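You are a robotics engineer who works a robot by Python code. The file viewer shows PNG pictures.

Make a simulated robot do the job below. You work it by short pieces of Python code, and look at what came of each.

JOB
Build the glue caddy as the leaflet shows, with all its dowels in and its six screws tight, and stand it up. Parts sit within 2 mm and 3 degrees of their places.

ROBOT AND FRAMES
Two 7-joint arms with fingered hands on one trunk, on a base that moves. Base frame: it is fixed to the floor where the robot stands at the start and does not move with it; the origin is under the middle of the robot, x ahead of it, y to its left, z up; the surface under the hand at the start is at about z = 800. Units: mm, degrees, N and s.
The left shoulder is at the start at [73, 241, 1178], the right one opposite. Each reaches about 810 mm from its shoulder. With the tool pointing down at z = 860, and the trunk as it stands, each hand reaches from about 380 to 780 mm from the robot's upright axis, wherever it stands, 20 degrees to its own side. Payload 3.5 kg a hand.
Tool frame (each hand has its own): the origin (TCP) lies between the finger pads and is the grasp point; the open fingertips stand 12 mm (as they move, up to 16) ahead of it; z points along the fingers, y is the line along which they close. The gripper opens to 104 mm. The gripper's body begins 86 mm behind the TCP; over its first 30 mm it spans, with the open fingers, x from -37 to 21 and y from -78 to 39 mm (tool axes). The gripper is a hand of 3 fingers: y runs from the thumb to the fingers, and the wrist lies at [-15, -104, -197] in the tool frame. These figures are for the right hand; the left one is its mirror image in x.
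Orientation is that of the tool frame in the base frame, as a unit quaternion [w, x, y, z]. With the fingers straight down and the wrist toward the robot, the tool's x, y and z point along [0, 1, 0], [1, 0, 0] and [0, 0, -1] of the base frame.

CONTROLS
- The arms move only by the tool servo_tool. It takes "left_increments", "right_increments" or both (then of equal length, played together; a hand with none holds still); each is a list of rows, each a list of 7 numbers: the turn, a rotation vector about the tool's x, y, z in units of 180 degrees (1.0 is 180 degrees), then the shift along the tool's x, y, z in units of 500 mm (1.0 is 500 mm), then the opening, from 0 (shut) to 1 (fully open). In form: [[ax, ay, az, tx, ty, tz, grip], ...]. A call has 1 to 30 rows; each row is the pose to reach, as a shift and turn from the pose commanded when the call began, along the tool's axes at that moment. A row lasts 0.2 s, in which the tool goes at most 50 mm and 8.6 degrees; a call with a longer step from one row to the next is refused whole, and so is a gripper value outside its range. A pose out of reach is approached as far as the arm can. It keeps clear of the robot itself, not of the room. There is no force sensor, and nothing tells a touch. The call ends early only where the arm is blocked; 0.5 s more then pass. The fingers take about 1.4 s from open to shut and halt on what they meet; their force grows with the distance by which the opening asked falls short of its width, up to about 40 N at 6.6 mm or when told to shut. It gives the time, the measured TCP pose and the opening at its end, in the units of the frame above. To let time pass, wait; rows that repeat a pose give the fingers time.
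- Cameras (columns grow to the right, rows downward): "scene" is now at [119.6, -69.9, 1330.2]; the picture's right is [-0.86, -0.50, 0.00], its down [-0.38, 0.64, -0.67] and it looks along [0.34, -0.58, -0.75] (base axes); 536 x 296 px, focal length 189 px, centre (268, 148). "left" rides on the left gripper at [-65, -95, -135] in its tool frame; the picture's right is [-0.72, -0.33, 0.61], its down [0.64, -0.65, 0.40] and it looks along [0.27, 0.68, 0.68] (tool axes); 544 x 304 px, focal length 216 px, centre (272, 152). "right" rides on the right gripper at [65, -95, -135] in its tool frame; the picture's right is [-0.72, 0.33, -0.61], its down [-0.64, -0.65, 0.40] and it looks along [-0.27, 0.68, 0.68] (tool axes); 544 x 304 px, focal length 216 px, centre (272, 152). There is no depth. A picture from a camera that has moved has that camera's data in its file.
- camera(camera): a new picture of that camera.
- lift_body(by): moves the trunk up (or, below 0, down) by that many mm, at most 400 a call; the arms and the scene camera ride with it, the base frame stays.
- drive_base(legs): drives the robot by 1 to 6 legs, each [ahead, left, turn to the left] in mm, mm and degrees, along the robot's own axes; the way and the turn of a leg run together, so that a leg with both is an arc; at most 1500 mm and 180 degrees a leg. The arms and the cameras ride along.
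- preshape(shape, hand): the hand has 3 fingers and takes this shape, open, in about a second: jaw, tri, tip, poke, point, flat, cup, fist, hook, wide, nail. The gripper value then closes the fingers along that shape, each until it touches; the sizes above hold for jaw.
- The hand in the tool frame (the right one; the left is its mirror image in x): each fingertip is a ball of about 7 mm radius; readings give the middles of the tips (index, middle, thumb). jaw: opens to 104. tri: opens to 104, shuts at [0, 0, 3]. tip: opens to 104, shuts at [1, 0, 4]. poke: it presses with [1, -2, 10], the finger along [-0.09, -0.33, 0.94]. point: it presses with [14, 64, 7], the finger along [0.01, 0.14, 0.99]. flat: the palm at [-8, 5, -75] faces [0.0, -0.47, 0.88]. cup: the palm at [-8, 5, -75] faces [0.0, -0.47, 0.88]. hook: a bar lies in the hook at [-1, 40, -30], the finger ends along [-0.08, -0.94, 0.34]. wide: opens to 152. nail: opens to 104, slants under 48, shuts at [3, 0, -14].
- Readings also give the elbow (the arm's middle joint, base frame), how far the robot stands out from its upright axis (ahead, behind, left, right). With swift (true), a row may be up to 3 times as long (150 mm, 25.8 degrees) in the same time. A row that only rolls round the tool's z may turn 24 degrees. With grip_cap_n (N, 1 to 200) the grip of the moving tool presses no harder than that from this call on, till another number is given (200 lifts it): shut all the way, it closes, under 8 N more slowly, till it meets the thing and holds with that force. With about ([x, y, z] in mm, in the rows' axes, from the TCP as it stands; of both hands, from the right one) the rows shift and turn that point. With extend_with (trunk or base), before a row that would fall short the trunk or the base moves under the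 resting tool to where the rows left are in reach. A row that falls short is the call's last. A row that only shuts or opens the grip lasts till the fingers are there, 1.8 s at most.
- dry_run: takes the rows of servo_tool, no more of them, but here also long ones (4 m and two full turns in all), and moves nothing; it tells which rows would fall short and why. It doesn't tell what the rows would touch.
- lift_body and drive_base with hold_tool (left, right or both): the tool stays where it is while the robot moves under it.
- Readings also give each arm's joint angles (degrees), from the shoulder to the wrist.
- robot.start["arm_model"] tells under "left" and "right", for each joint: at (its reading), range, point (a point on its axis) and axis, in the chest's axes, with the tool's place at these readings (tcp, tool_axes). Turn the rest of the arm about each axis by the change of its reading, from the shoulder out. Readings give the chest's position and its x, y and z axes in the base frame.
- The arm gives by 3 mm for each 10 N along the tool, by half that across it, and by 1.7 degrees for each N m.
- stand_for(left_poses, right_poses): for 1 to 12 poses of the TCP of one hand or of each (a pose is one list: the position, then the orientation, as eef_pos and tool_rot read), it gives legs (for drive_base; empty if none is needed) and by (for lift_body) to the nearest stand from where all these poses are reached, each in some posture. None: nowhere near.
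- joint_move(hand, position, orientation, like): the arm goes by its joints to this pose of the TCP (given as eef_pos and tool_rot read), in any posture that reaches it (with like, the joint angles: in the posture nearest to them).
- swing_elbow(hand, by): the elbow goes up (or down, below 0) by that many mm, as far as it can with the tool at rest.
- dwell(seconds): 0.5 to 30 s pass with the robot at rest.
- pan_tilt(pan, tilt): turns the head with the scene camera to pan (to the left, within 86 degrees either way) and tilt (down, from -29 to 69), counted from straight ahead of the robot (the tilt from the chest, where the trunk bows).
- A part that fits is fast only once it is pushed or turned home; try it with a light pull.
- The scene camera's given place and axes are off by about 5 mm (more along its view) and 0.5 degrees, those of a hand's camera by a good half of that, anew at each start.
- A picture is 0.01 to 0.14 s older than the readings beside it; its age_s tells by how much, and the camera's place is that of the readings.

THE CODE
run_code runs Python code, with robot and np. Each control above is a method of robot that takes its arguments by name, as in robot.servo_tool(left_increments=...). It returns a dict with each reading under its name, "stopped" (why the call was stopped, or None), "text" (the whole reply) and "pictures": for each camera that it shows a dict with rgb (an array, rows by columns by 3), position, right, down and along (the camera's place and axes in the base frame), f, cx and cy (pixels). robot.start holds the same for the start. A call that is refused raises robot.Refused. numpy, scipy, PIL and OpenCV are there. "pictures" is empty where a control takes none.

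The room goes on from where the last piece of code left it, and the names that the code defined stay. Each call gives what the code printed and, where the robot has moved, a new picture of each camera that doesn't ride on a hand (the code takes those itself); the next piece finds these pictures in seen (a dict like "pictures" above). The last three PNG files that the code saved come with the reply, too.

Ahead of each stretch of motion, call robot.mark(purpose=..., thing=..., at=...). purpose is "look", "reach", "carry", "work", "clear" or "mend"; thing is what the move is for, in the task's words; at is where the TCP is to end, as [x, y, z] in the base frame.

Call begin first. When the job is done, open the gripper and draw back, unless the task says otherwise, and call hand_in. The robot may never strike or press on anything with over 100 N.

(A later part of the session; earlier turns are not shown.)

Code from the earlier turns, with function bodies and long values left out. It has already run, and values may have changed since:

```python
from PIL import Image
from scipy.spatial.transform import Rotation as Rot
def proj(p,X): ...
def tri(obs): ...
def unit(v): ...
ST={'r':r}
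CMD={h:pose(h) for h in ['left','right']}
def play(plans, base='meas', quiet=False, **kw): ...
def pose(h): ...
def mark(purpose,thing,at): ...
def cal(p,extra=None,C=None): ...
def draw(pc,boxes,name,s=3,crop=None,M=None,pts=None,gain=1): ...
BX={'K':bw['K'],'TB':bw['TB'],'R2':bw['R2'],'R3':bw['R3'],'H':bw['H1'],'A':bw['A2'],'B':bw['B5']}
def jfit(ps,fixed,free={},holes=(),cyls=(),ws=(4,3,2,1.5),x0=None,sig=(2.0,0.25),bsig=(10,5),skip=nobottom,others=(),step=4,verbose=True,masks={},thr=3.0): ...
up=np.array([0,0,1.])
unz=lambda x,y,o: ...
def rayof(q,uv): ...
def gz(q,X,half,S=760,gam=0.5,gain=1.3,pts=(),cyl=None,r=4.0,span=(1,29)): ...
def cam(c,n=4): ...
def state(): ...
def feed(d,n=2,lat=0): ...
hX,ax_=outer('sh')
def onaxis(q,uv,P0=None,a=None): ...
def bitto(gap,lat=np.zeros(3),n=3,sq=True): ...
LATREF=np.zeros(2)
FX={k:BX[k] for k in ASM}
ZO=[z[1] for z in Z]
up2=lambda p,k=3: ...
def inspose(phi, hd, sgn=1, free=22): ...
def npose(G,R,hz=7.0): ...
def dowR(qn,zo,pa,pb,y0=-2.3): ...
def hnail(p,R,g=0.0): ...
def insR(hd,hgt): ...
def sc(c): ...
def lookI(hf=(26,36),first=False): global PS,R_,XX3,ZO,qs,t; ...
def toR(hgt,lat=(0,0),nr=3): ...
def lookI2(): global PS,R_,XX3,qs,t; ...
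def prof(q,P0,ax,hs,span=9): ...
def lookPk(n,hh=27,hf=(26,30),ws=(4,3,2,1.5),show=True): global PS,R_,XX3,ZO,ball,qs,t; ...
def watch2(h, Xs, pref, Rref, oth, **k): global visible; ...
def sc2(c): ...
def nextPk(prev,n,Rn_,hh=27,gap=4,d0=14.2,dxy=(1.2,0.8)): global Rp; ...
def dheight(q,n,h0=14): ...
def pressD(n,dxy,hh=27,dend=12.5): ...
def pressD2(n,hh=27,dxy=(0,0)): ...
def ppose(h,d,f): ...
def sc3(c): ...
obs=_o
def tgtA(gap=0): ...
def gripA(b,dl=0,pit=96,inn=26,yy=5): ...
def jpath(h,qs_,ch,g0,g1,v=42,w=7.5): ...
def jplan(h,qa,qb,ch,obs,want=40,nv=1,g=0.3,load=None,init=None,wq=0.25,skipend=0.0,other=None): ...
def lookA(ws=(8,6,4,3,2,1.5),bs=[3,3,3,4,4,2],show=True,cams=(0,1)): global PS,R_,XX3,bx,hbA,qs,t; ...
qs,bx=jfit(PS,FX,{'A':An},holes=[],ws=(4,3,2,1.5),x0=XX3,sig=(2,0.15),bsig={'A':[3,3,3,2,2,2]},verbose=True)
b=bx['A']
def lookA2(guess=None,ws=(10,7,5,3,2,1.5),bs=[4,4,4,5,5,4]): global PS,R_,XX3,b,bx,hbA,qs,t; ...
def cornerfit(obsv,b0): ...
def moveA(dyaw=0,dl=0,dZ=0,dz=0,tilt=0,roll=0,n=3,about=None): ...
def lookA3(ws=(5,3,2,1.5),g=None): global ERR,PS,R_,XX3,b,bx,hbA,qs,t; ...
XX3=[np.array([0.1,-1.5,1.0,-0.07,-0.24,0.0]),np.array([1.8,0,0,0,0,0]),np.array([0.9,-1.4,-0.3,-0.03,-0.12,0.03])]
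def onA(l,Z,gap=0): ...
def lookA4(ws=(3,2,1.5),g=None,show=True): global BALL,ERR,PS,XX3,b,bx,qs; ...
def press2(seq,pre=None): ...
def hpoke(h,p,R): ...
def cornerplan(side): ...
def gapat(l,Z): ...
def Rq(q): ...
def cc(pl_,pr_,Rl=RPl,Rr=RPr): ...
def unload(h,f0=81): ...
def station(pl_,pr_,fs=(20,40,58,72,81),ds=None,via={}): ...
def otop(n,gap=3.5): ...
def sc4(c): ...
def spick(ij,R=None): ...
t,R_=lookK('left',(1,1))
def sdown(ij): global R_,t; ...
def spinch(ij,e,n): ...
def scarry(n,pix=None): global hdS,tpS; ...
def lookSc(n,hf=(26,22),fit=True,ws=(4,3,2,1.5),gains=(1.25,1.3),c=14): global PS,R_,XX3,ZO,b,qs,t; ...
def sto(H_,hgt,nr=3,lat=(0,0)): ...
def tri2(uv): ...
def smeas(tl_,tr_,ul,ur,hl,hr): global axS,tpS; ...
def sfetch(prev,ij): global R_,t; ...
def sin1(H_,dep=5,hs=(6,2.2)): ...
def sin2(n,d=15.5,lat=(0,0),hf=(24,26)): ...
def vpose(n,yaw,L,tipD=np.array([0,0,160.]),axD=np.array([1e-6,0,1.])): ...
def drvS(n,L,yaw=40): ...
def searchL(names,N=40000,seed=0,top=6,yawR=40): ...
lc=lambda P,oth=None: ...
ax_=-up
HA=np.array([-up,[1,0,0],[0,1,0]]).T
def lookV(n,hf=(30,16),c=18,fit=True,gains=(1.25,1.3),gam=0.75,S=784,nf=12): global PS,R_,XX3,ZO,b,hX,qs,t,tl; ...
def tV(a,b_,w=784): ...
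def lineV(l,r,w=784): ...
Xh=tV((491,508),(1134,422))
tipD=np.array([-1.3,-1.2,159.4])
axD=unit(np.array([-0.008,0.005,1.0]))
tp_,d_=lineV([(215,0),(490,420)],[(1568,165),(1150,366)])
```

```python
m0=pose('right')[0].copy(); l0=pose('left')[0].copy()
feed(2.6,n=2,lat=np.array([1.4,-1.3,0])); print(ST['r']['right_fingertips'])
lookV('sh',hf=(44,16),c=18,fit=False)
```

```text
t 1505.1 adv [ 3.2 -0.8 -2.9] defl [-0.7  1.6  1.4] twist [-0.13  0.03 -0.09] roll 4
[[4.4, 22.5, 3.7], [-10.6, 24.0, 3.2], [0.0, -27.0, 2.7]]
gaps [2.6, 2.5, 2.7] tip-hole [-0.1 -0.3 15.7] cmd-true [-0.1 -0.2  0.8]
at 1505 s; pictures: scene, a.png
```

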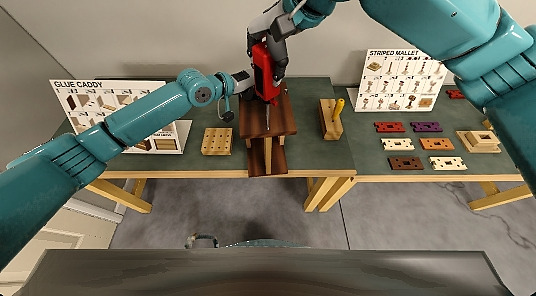

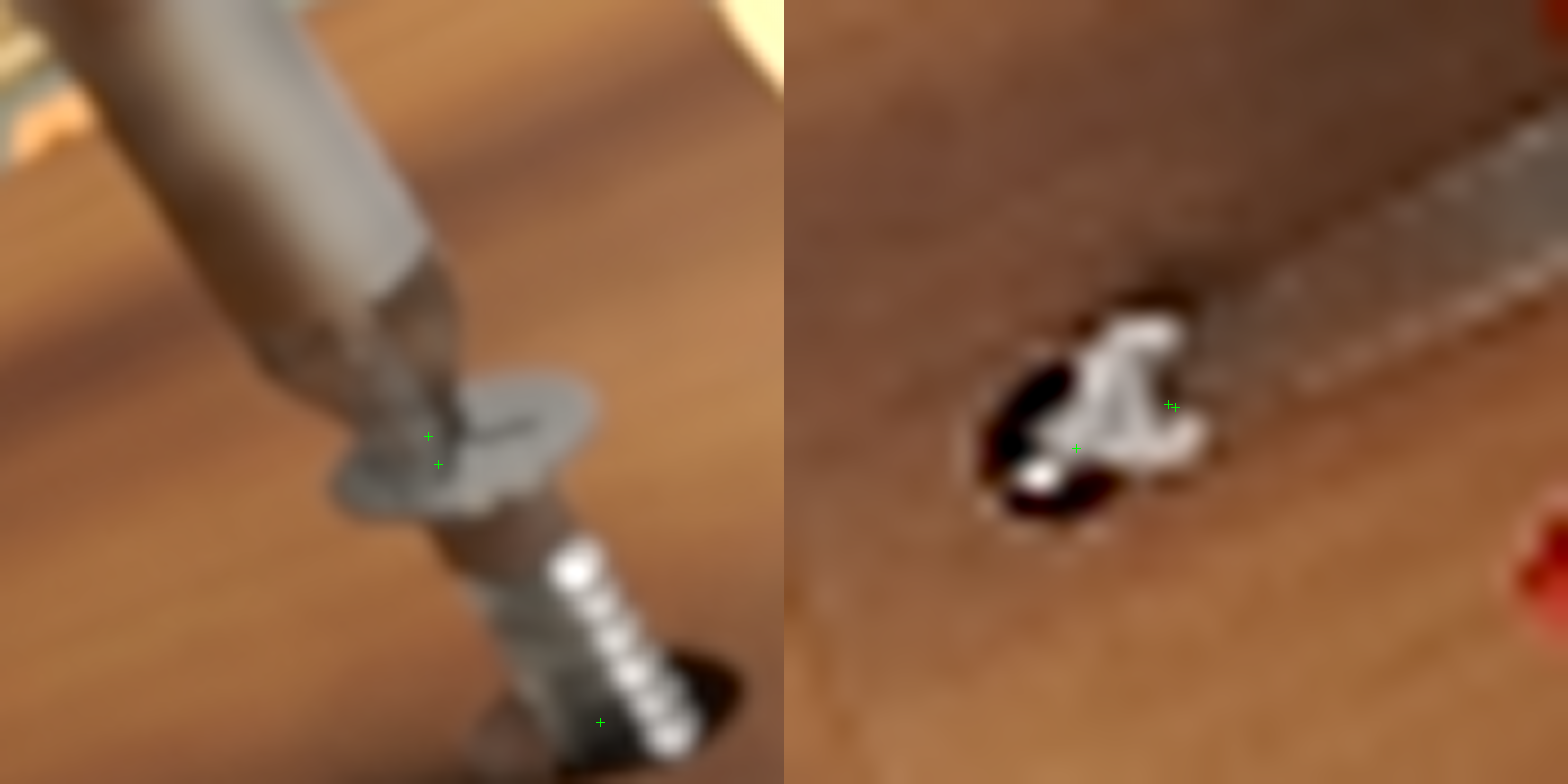

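```python
feed(2.2,n=2,lat=np.array([-0.9,0.0,0])); print(ST['r']['right_fingertips'])
lookV('sh',hf=(44,16),c=18,fit=False)
```

```text
t 1506.0 adv [ 3.7 -0.3 -1.9] defl [1.  0.2 0.5] twist [-0.19 -0.07  0.01] roll 4
[[4.4, 22.5, 3.7], [-10.6, 24.0, 3.2], [0.6, -27.6, 3.1]]
gaps [2.6, 2.5, 2.7] tip-hole [-1.1  0.7 13.9] cmd-true [ 0.  -1.   0.4]
at 1506 s; pictures: scene, a.png
```

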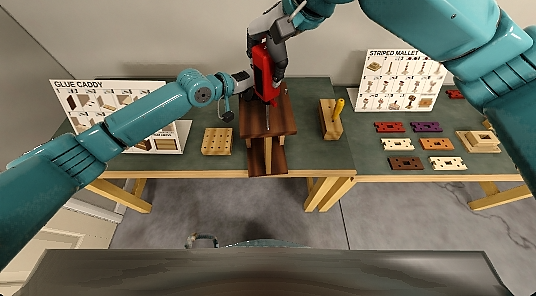

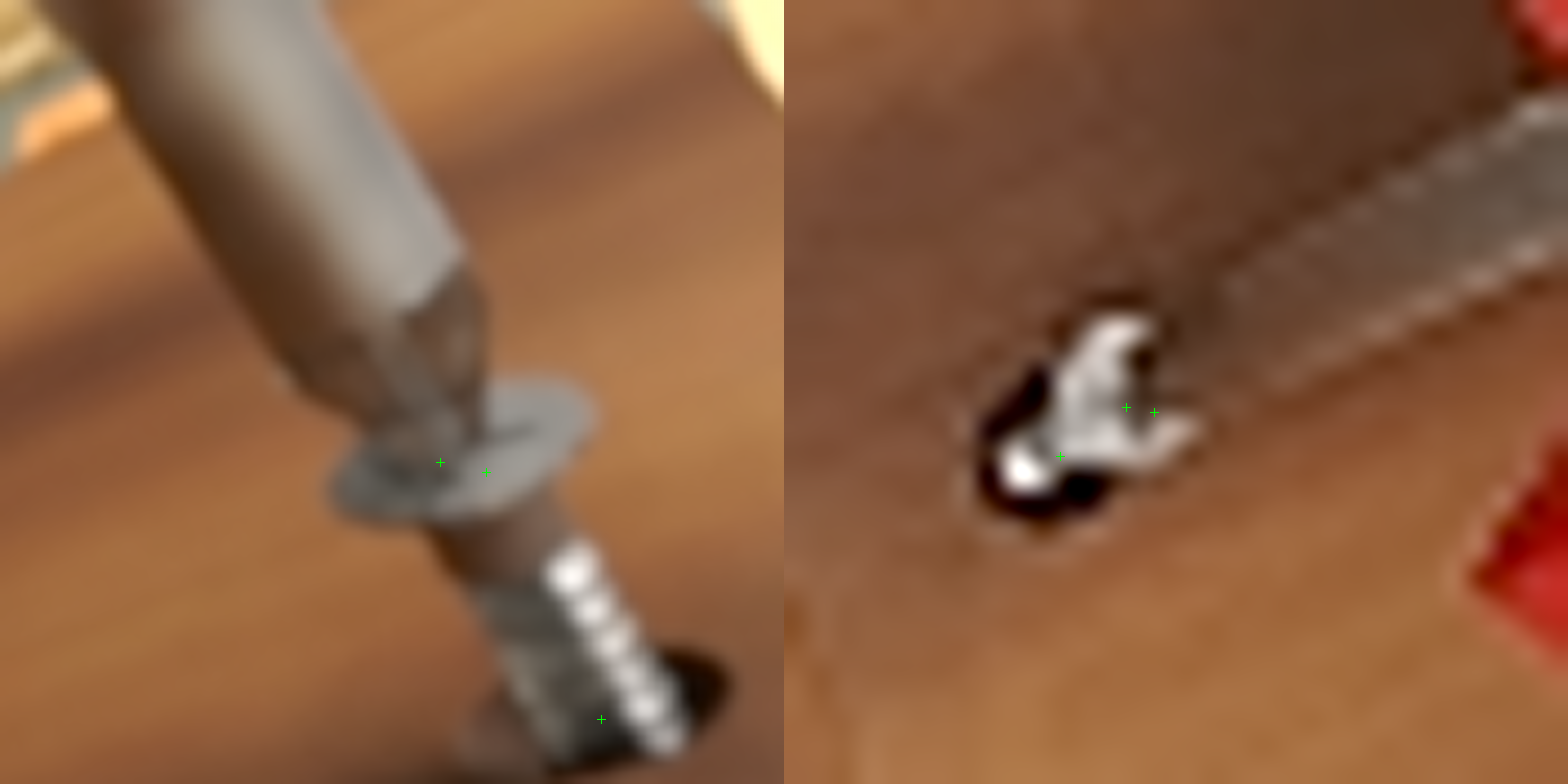

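```python
m0=pose('right')[0].copy()
feed(3.0,n=2); print(ST['r']['right_fingertips'])
feed(4.0,n=3); print(ST['r']['right_fingertips'])
lookV('sh',hf=(44,20),c=16,fit=False)
```

```text
t 1507.0 adv [ 2.4 -1.5  0.7] defl [ 1.6  1.6 -0.2] twist [-0.03 -0.04  0.01] roll 4
[[4.4, 22.5, 3.7], [-10.6, 24.0, 3.2], [0.6, -27.6, 3.1]]
t 1507.9 adv [ 2.8 -1.1  0.7] defl [ 5.2  1.3 -0.2] twist [-0.28 -0.   -0.25] roll 2
[[4.9, 22.6, 3.0], [-11.8, 23.8, 2.6], [-1.6, -25.7, 3.6]]
gaps [2.6, 2.5, 2.7] tip-hole [ 0.9  0.8 11.4] cmd-true [-1.2 -1.3 -4.1]
at 1510 s; pictures: scene, a.png
```

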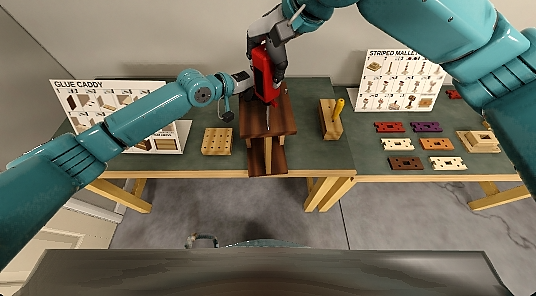

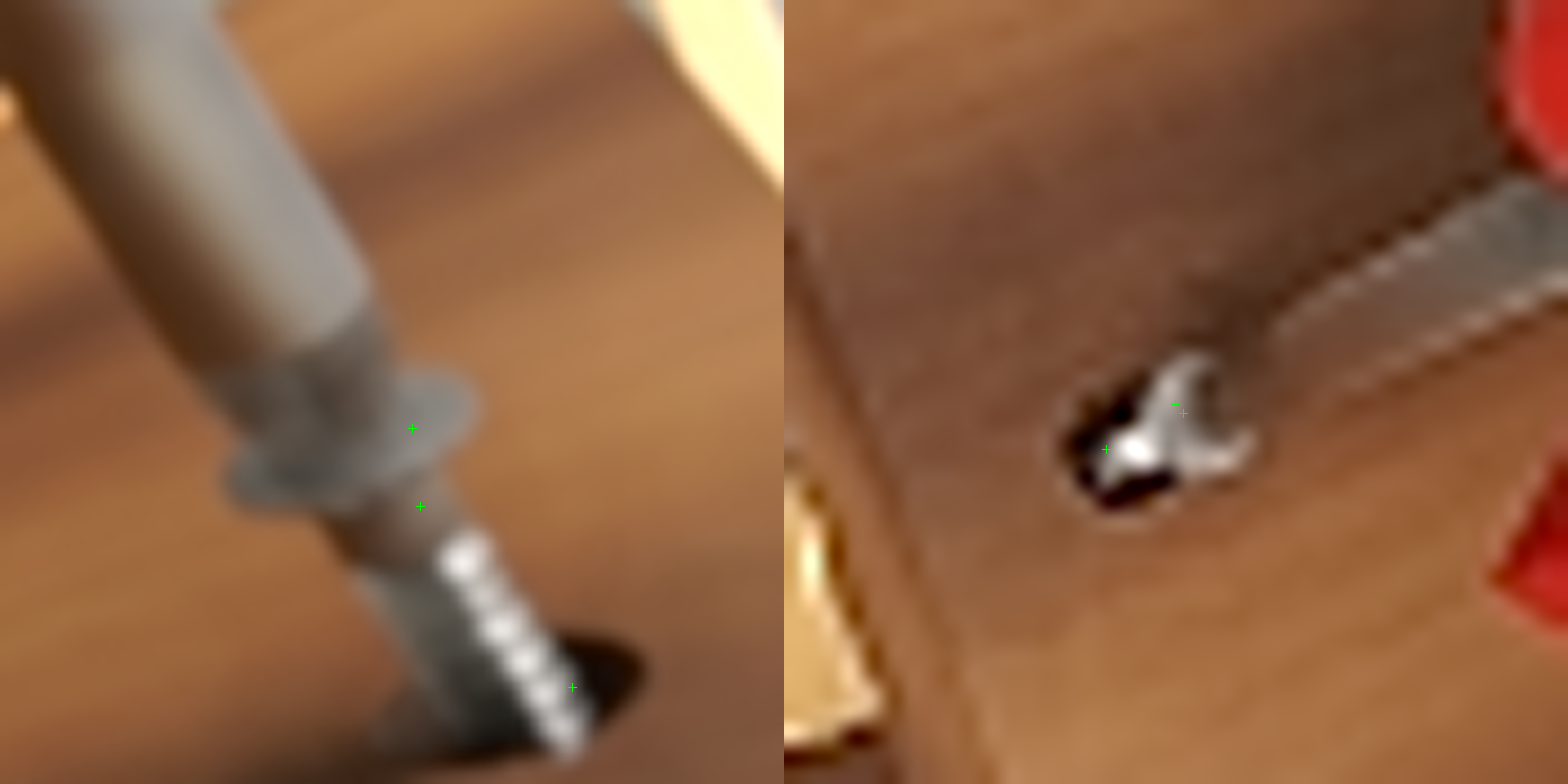

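```python
state(); print(pose('left')[0]-l0,CMD['left'][0]-pose('left')[0],b[0])
PS=[cam('left',10),cam('right',10),cam('scene',8)]
qs2,bx=jfit(PS,{'TB':BX['TB'],'K':obs['Kp']} if False else {'TB':BX['TB']},{'A':b,'B':FX['B']},holes=[],ws=(5,4,3,2,1.5),x0=XX3,sig=(2,0.15),bsig={'A':[3,3,2,1,1,1],'B':[3,3,0.1,0.1,0.1,1]},verbose=True)
for k,v in (('A',b),('B',FX['B'])): print(k,(bx[k][0]-v[0]).round(2),np.degrees(Rot.from_matrix(bx[k][1]@v[1].T).as_rotvec()).round(2))
Image.fromarray(np.vstack([draw(p,{**FX,'A':b},None,2,gain=1.1,pts=[hX,t+R_@tipD]) for p in qs[:2]])).save('b.png')
```

```text
t 1507.9 adv [ 2.8 -1.1  0.7] defl [ 5.2  1.3 -0.2] twist [-0.28 -0.   -0.25] roll 2
[-0.38  1.78 -0.4 ] [ 0.63 -1.96 -2.23] [ 468.62 -373.33 1079.79]
left [-0.24  0.07  0.73 -0.   -0.04 -0.01] [(79, 0.12), 0, 0]
right [ 0.31  0.17  0.55 -0.04 -0.05  0.07] [(139, 0.1), 0, 0]
scene [-0.11  0.51  0.83  0.05 -0.01  0.1 ] [(124, 0.19), 0, 0]
A sd [0.93 0.69 0.96 0.2  0.17 0.17]
B sd [0.95 0.77 0.1  0.1  0.1  0.3 ]
A [-1.83 -0.48  0.53] [ 0.29 -0.05  0.02]
B [-5.08 -0.18 -0.  ] [ 0.   -0.01 -0.03]
at 1512 s; pictures: b.png
```

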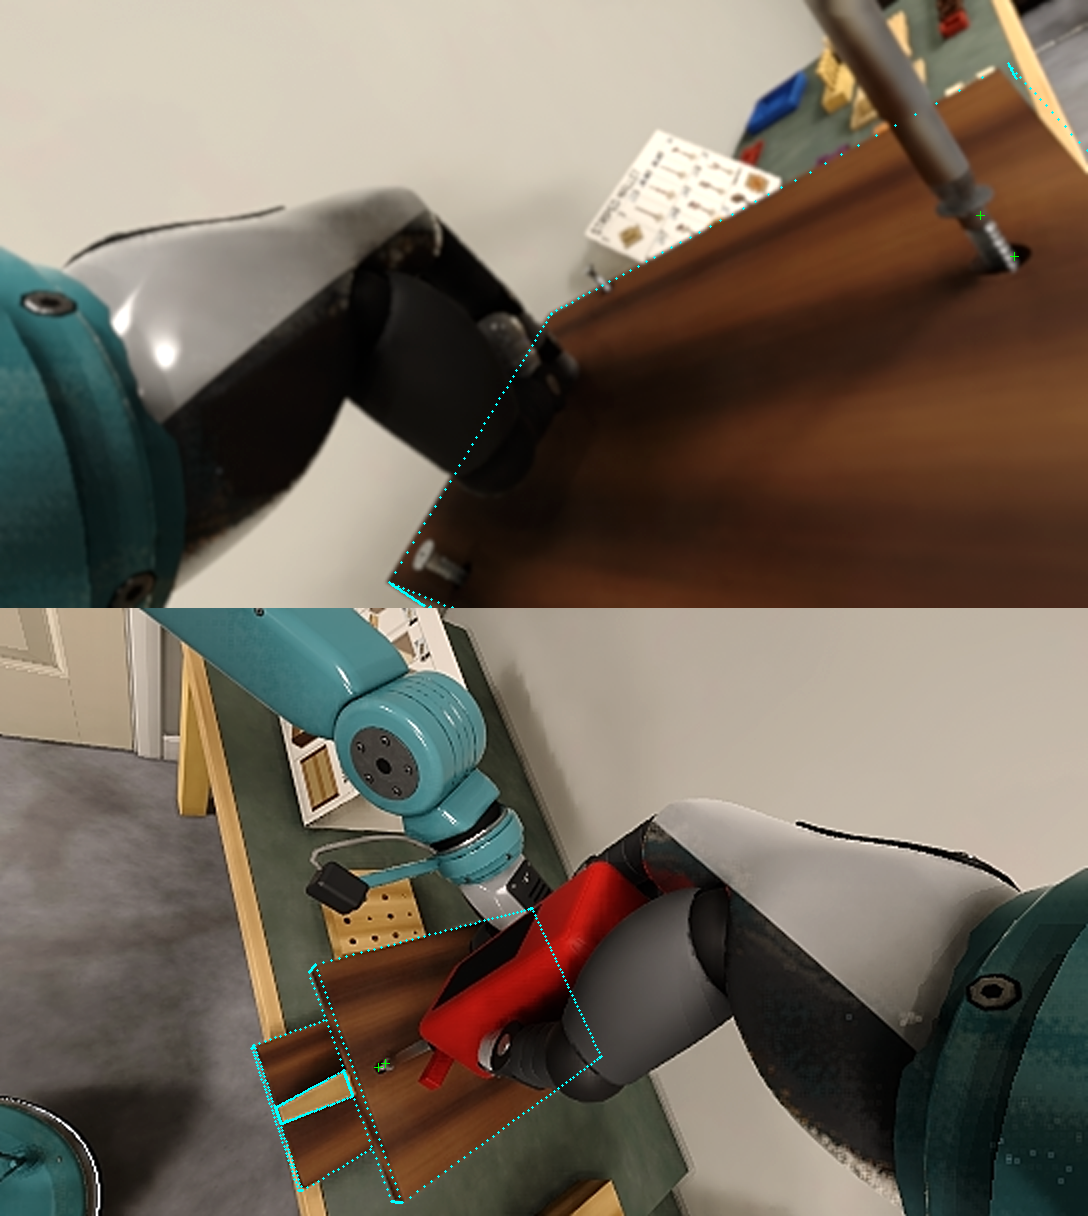

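```python
lookV('sh',hf=(44,20),c=16,fit=False,nf=6)
print(robot.camera(camera='scene')['text'][:900])
Image.fromarray(np.vstack([draw(p,{**FX,'A':b},None,2,gain=1.1,pts=[hX,t+R_@tipD]) for p in qs[:2]])).save('b.png')
Image.fromarray(gz(qs[2],np.array([400,-380,950.]),70,S=900,gam=0.8,gain=1.1,pts=[FX['B'][0]+FX['B'][1]@[s*80,105,9] for s in (-1,1)]+[b[0]+b[1]@[s*80,105,9] for s in (-1,1)])[0]).save('c.png')
```

```text
gaps [2.6, 2.5, 2.7] tip-hole [-1.   1.1 11.8] cmd-true [ 0.2 -1.5 -4.5]
taken
at 1512 s; pictures: a.png, b.png, c.png
```

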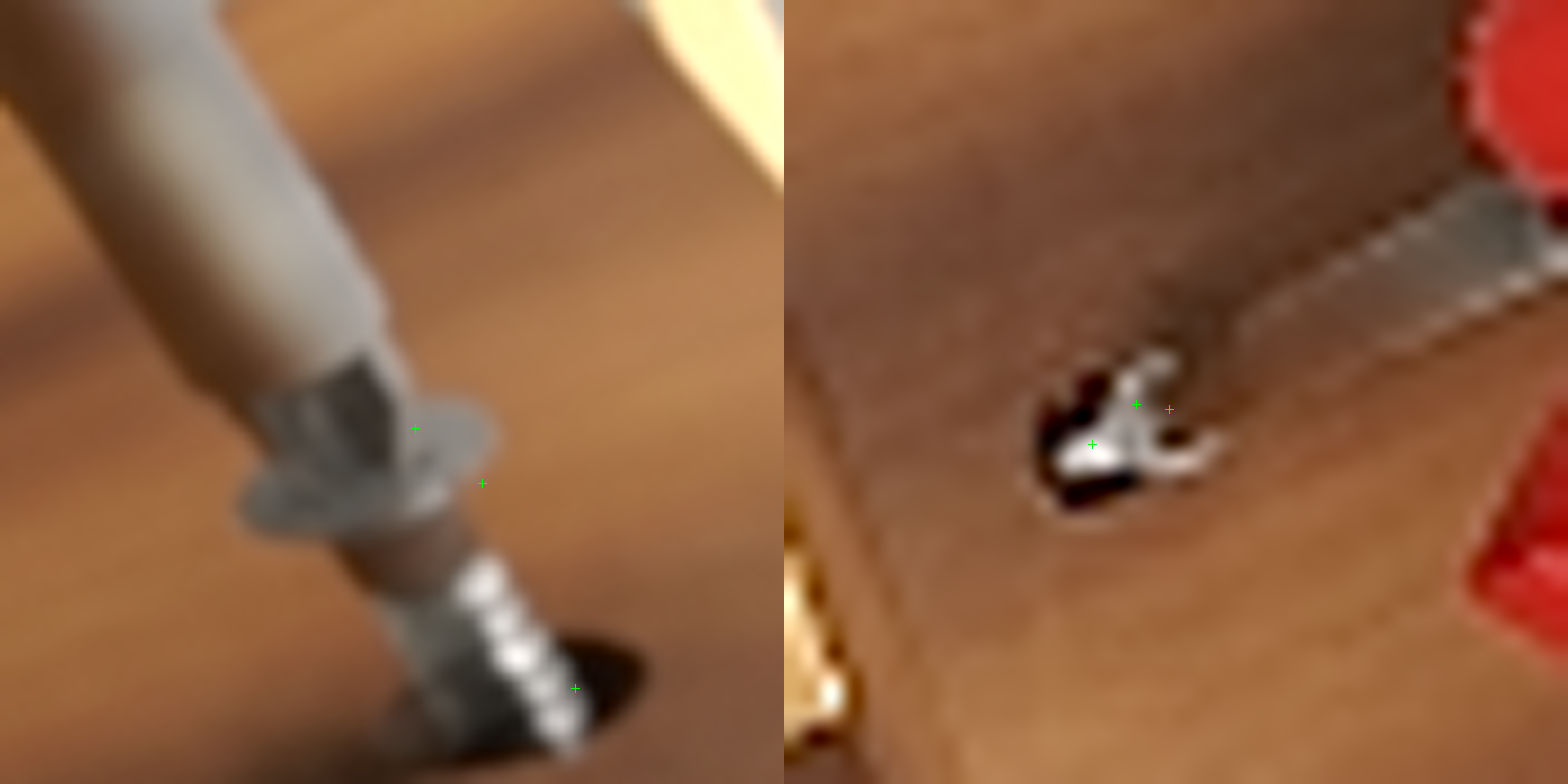

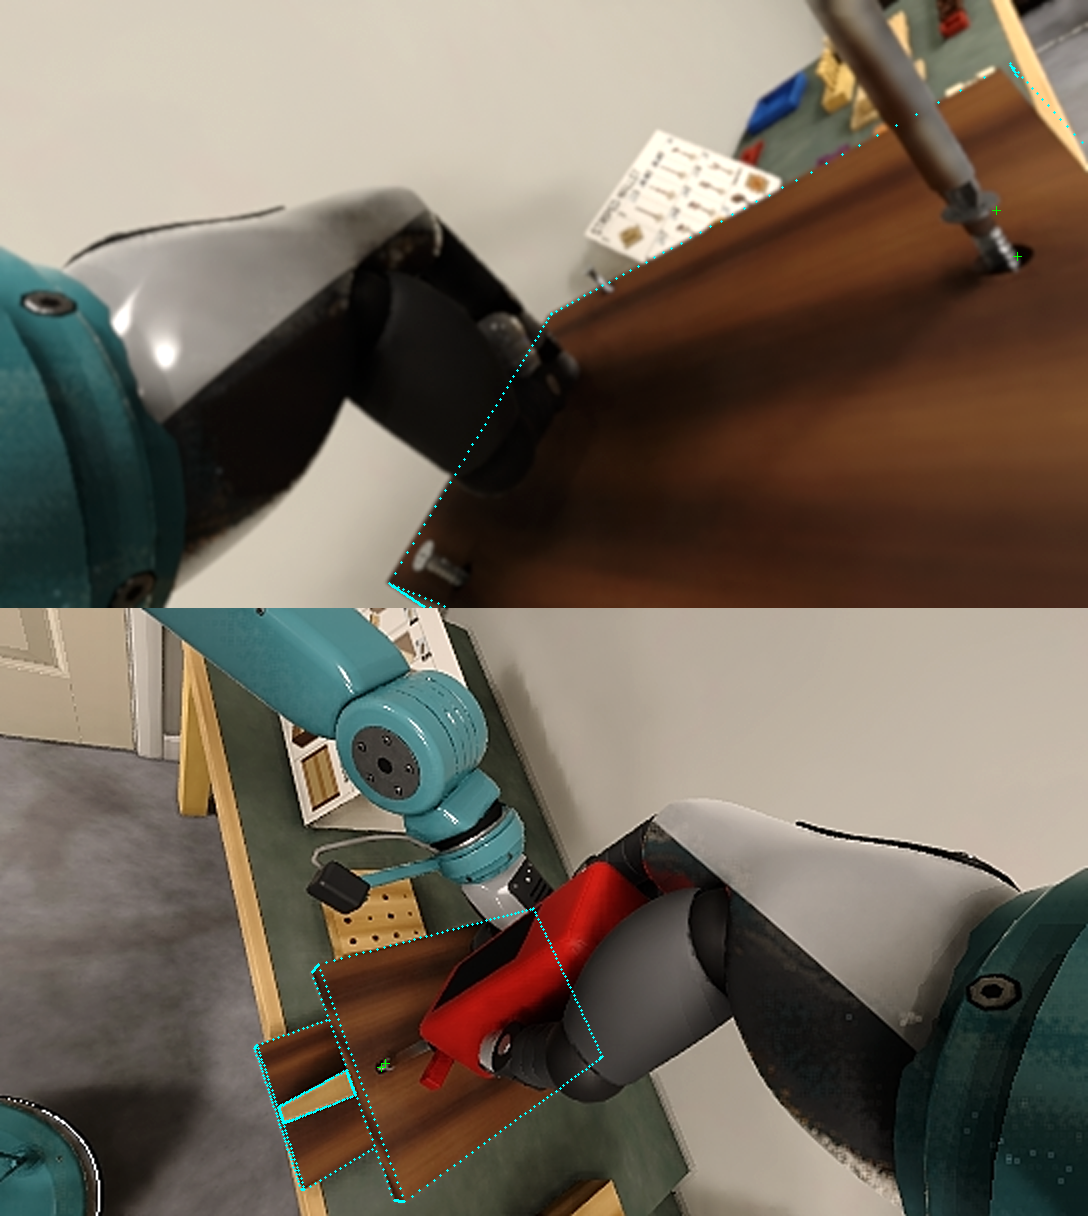

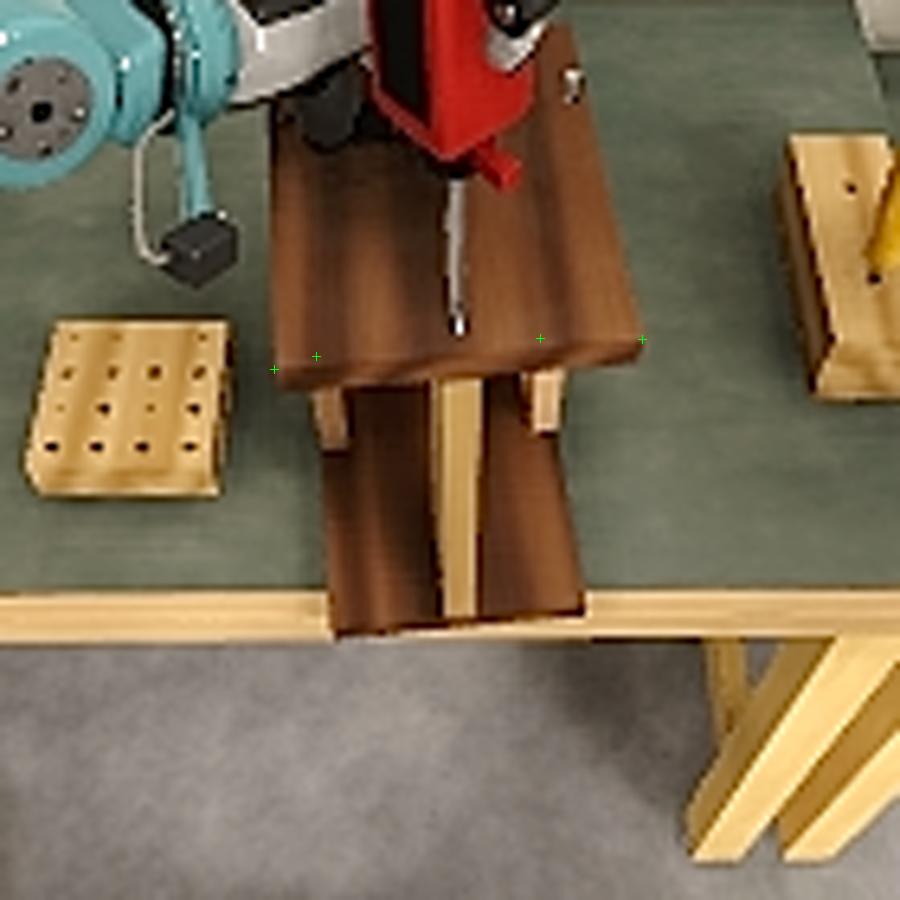

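```python
def stepV(dt,lead,n=4,g=0.3,hold=0,lat=(0,0)):
    p0,R0=CMD['right']; df=HA.T@(p0-pose('right')[0]); adv=HA.T@(pose('right')[0]-m0)
    mv=HA@np.r_[dt-df[0]+lead,g*(LATREF-adv[1:])+np.array(lat)]; fr=[min(1,(k+1)/n) for k in range(n+hold)]
    play({'right':[(p0+mv*f,R0,0) for f in fr]},'cmd',quiet=True); d=state(); print('    ',ST['r']['right_fingertips'],'left',(CMD['left'][0]-pose('left')[0]).round(1)); return d
LATREF=np.array([-0.6,0.5])
feed(4.0,n=3); stepV(8.5,2.0,n=5)
lookV('sh',hf=(44,20),c=12,fit=False,nf=4)
```

```text
t 1512.6 adv [ 4.6 -1.6  1.6] defl [ 7.4  1.8 -1.1] twist [-0.58 -0.21 -0.41] roll 2
t 1513.7 adv [ 6.4 -1.7  1.1] defl [ 8.7  2.2 -1. ] twist [-0.42 -0.19 -0.41] roll 2
     [[4.9, 22.6, 3.0], [-10.7, 23.6, 3.5], [-1.6, -25.7, 3.6]] left [ 0.4 -1.6 -2.4]
gaps [2.6, 2.5, 2.7] tip-hole [-0.8  2.8  7.8] cmd-true [ 0.7 -3.  -7.6]
at 1515 s; pictures: scene, a.png
```

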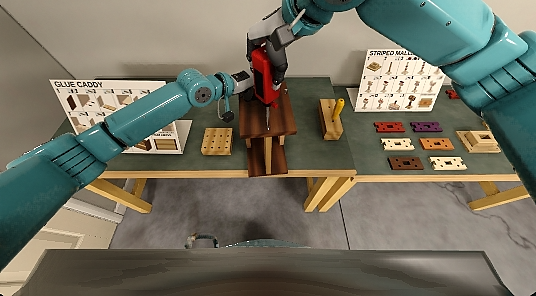

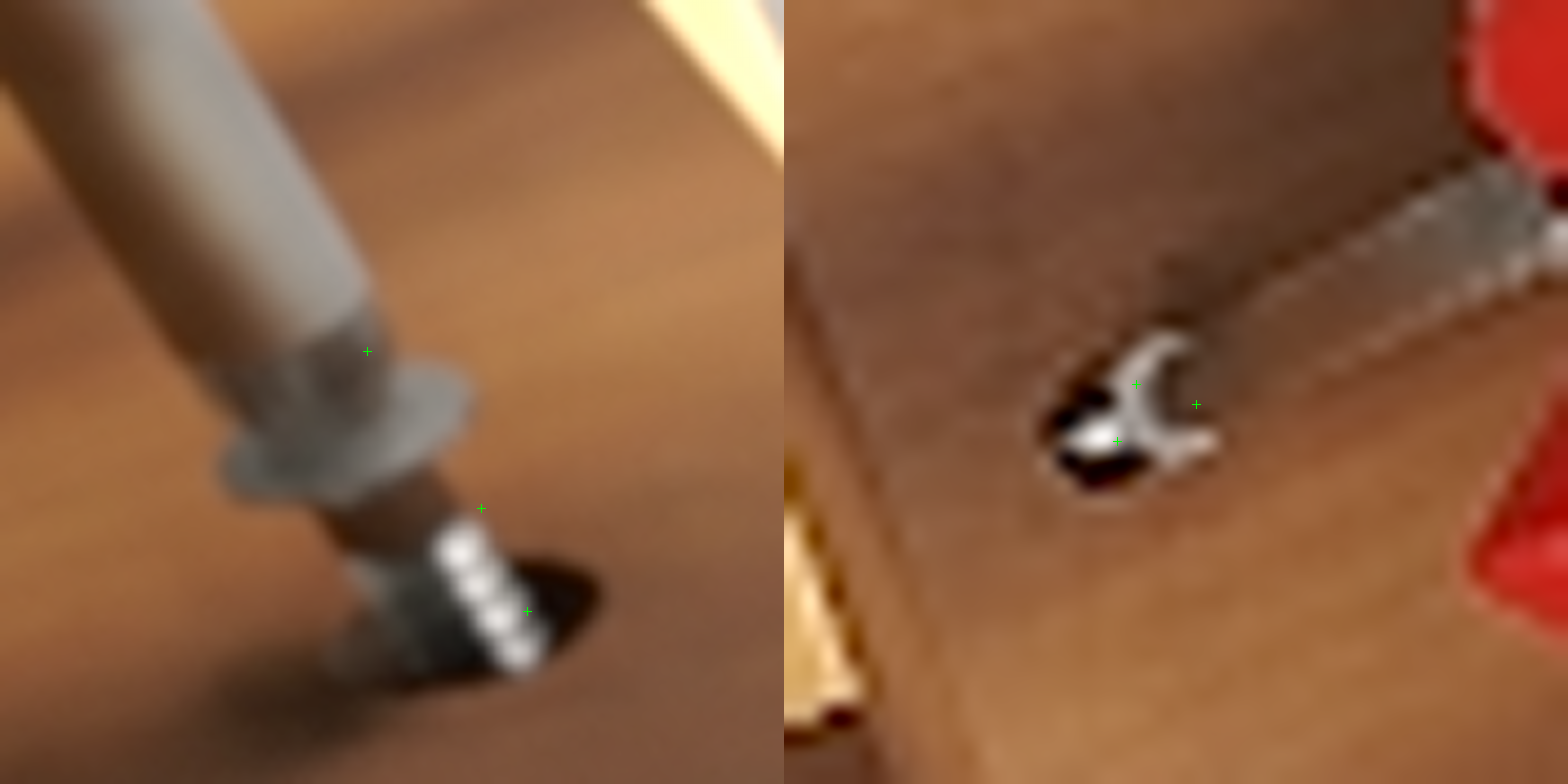

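```python
stepV(10,2.5,n=6); stepV(10.5,2.5,n=6)
lookV('sh',hf=(44,20),c=8,fit=False,nf=4)
```

```text
t 1517.9 adv [ 9.3 -1.3  1.1] defl [ 9.6  2.1 -1.1] twist [-0.51 -0.12 -0.57] roll 0
     [[4.9, 22.6, 3.0], [-11.2, 24.8, 3.4], [-3.2, -25.8, 2.5]] left [ 0.5 -1.7 -2.4]
t 1519.6 adv [12.8 -0.7  0.7] defl [ 9.5  1.7 -0.9] twist [-0.51 -0.12 -0.66] roll 1
     [[4.9, 22.6, 3.0], [-11.7, 25.0, 4.1], [-2.4, -25.9, 3.4]] left [ 0.7 -1.8 -2.3]
gaps [2.6, 2.5, 2.7] tip-hole [0.4 1.3 1.7] cmd-true [ 0.3 -2.  -8.8]
at 1521 s; pictures: scene, a.png
```

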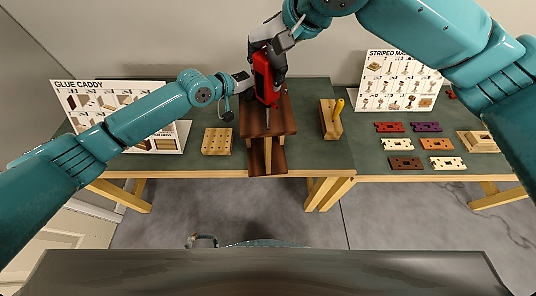

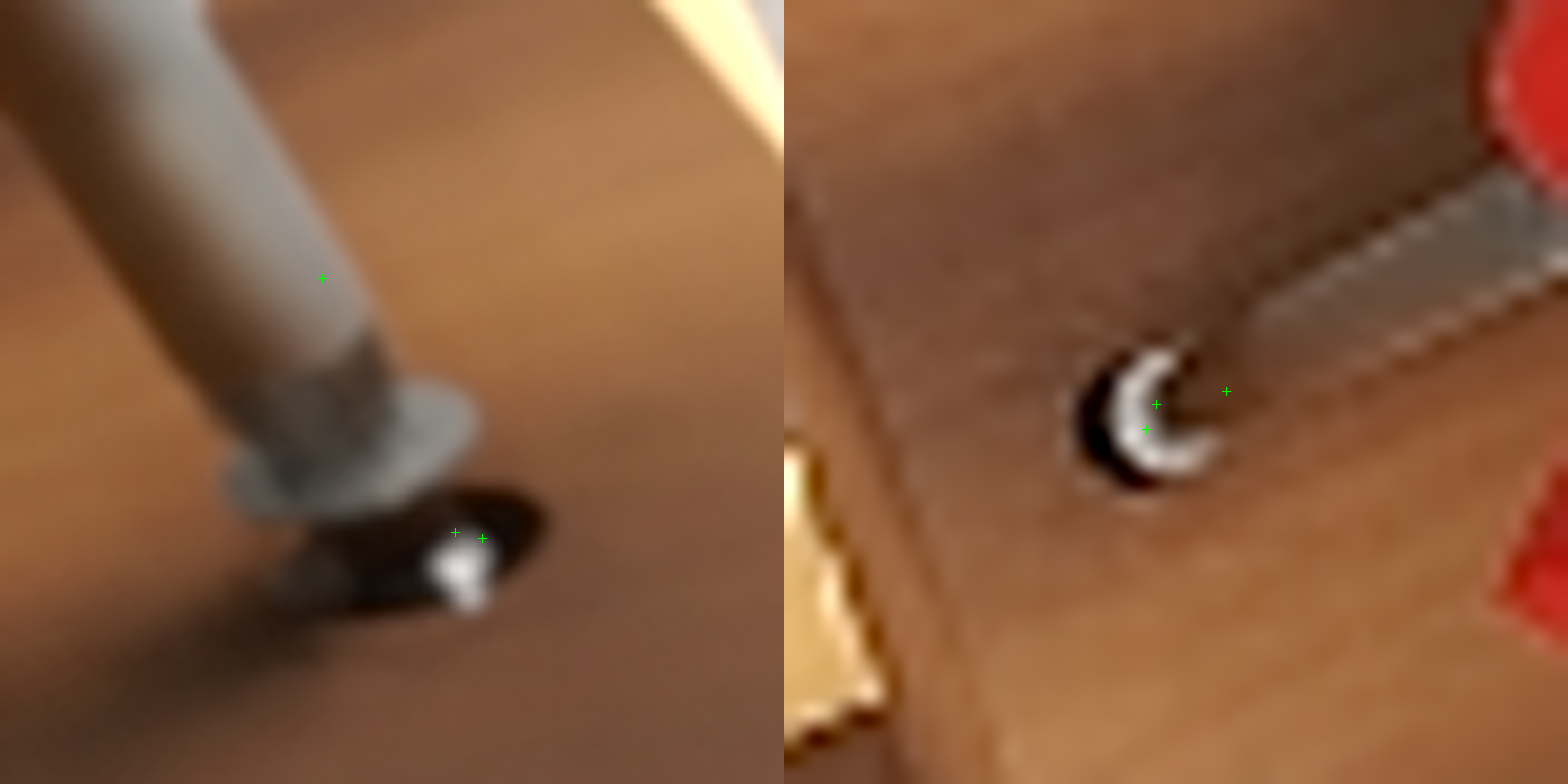

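```python
REF_L=PS[0]
stepV(12,2.0,n=6); stepV(13,2.0,n=6)
lookV('sh',hf=(44,20),c=4,fit=False,nf=4)
```

```text
t 1524.2 adv [15.1 -0.4  1.7] defl [11.7  1.5 -1.9] twist [-0.58 -0.22 -0.73] roll 1
     [[4.9, 22.6, 3.0], [-11.7, 25.0, 4.1], [-2.4, -25.9, 3.4]] left [ 0.6 -1.6 -2.3]
t 1525.7 adv [18.5 -0.8  1.6] defl [11.6  1.8 -2.3] twist [-1.23  0.25 -0.82] roll -15
     [[6.7, 20.5, 2.5], [-10.0, 26.8, 4.1], [-14.1, -25.1, 1.7]] left [ 0.7 -1.8 -2.3]
gaps [2.6, 2.5, 2.7] tip-hole [ 2.7  4.9 -4. ] cmd-true [ -1.1  -4.2 -10.8]
at 1527 s; pictures: scene, a.png
```

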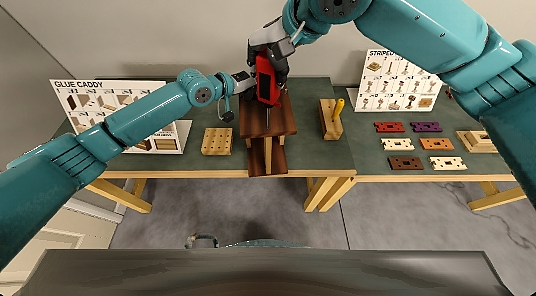

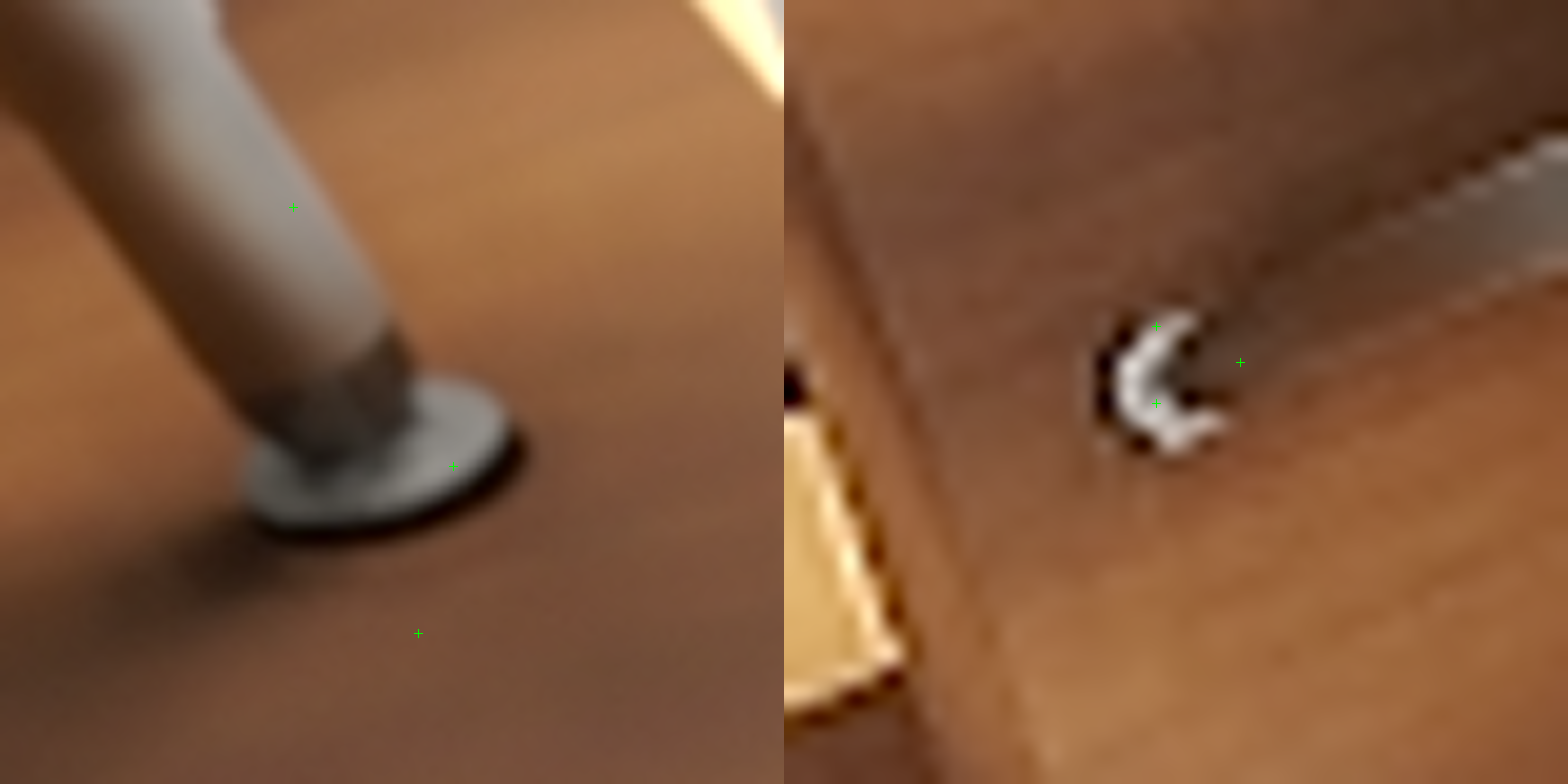

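```python
stepV(13.5,1.5,n=5,g=0.2)
lookV('sh',hf=(44,20),c=2,fit=False,nf=3)
def cmpL(p0,p1,X,half=40,S=600): 
    q0=cal(p0,XX3[0]); q1=dict(q0); q1['rgbf']=p1['rgbf']; q1['rgb']=p1['rgb']; return np.hstack([gz(q,X,half,S=S,gam=0.75,gain=1.2,pts=[X])[0] for q in (q0,q1)])
Image.fromarray(cmpL(REF_L,PS[0],b[0]+b[1]@[-50,105,9],60)).save('b.png')
```

```text
t 1528.9 adv [20.2  0.3  2.2] defl [13.3  0.7 -3. ] twist [-1.39  0.23 -0.89] roll -20
     [[5.8, 19.9, 2.7], [-9.1, 27.7, 4.0], [-18.2, -23.9, 0.3]] left [ 0.5 -1.7 -2.3]
gaps [2.6, 2.5, 2.7] tip-hole [ 3.1  3.9 -6.7] cmd-true [ -1.1  -3.3 -11.6]
at 1530 s; pictures: scene, a.png, b.png
```

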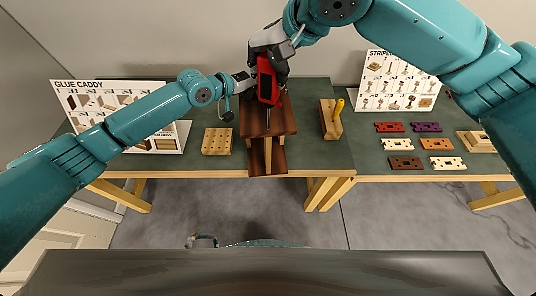

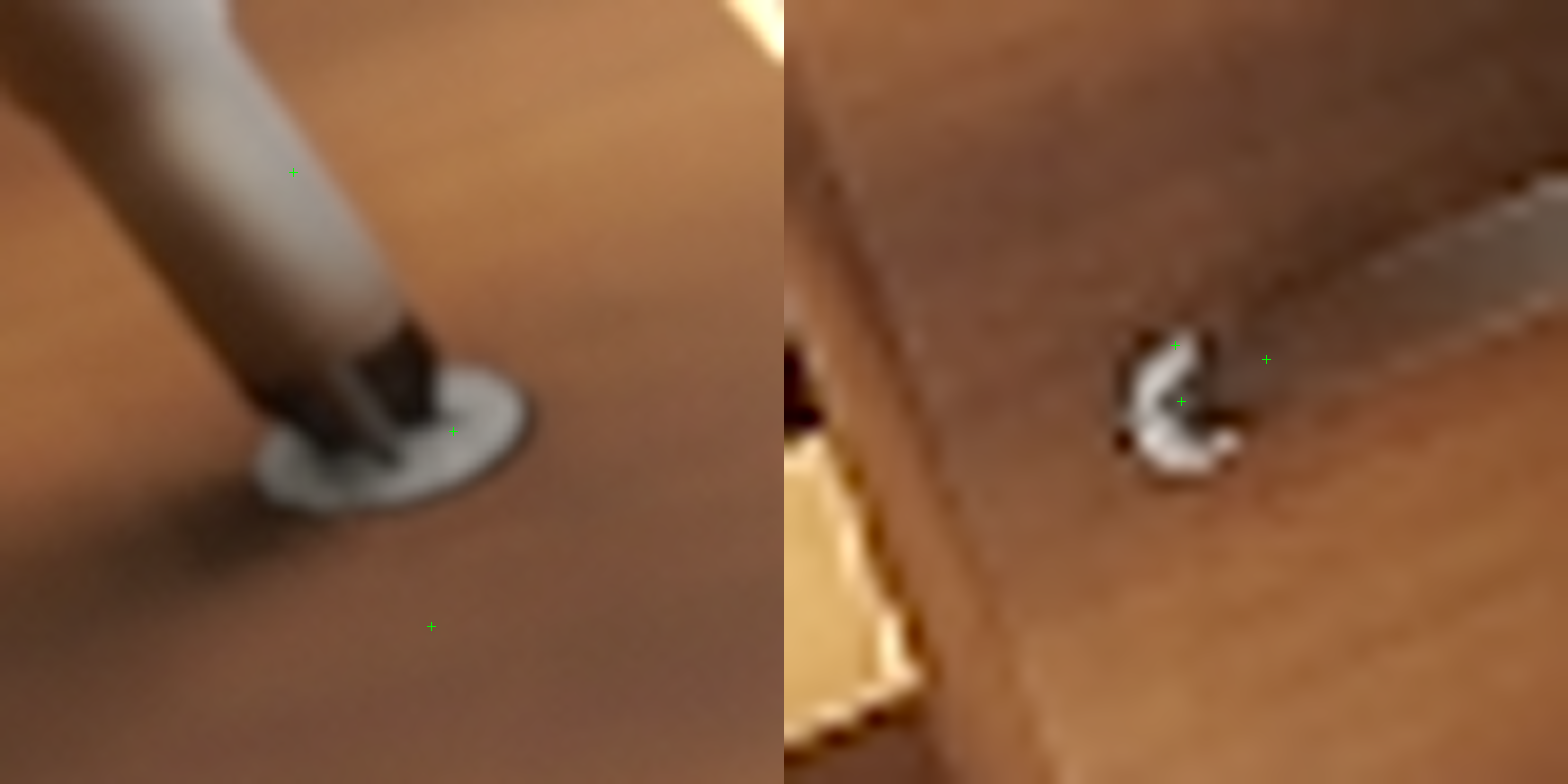

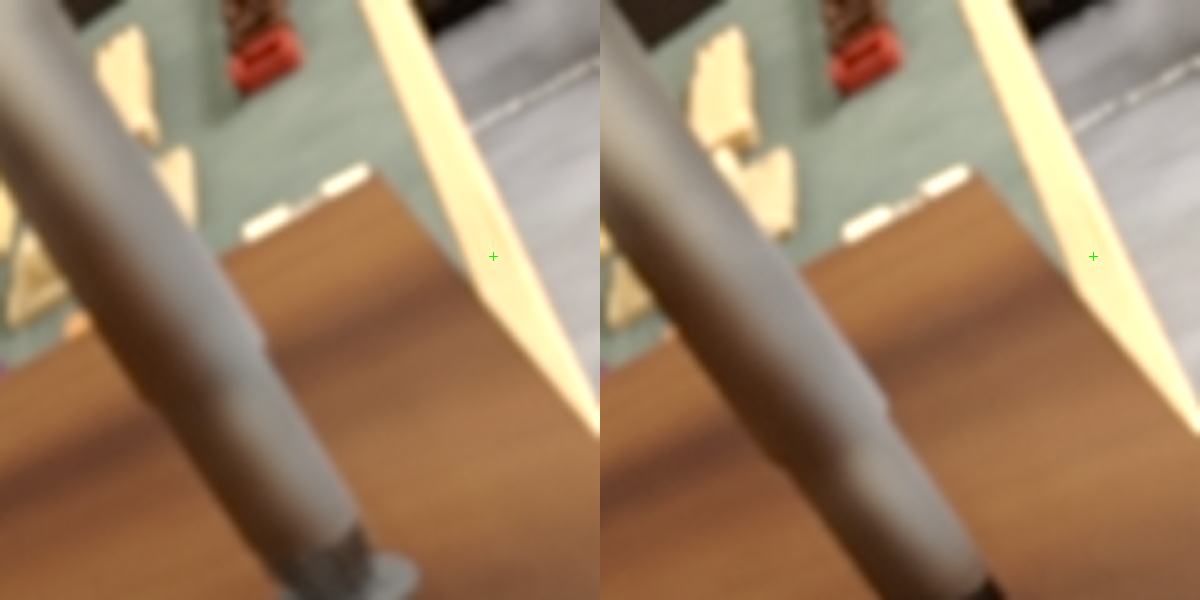

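```python
P0=PS[0]
stepV(14.5,0.3,n=3,g=0.15,hold=3)
lookV('sh',hf=(44,20),c=2,fit=False,nf=3)
Image.fromarray(np.vstack([cmpL(P0,PS[0],hX+up*3,30),cmpL(REF_L,PS[0],b[0]+b[1]@[-80,-105,9],30)])).save('b.png')
```

```text
t 1532.0 adv [22.8  0.1  2.2] defl [12.2  0.8 -3.3] twist [-1.61  0.11 -0.99] roll -25
     [[7.3, 19.4, 2.2], [-9.1, 27.7, 4.0], [-21.2, -22.9, -1.0]] left [ 0.5 -1.7 -2.1]
gaps [2.6, 2.5, 2.7] tip-hole [ 2.5  4.5 -7. ] cmd-true [ -0.4  -3.8 -12.8]
at 1532 s; pictures: scene, a.png, b.png
```

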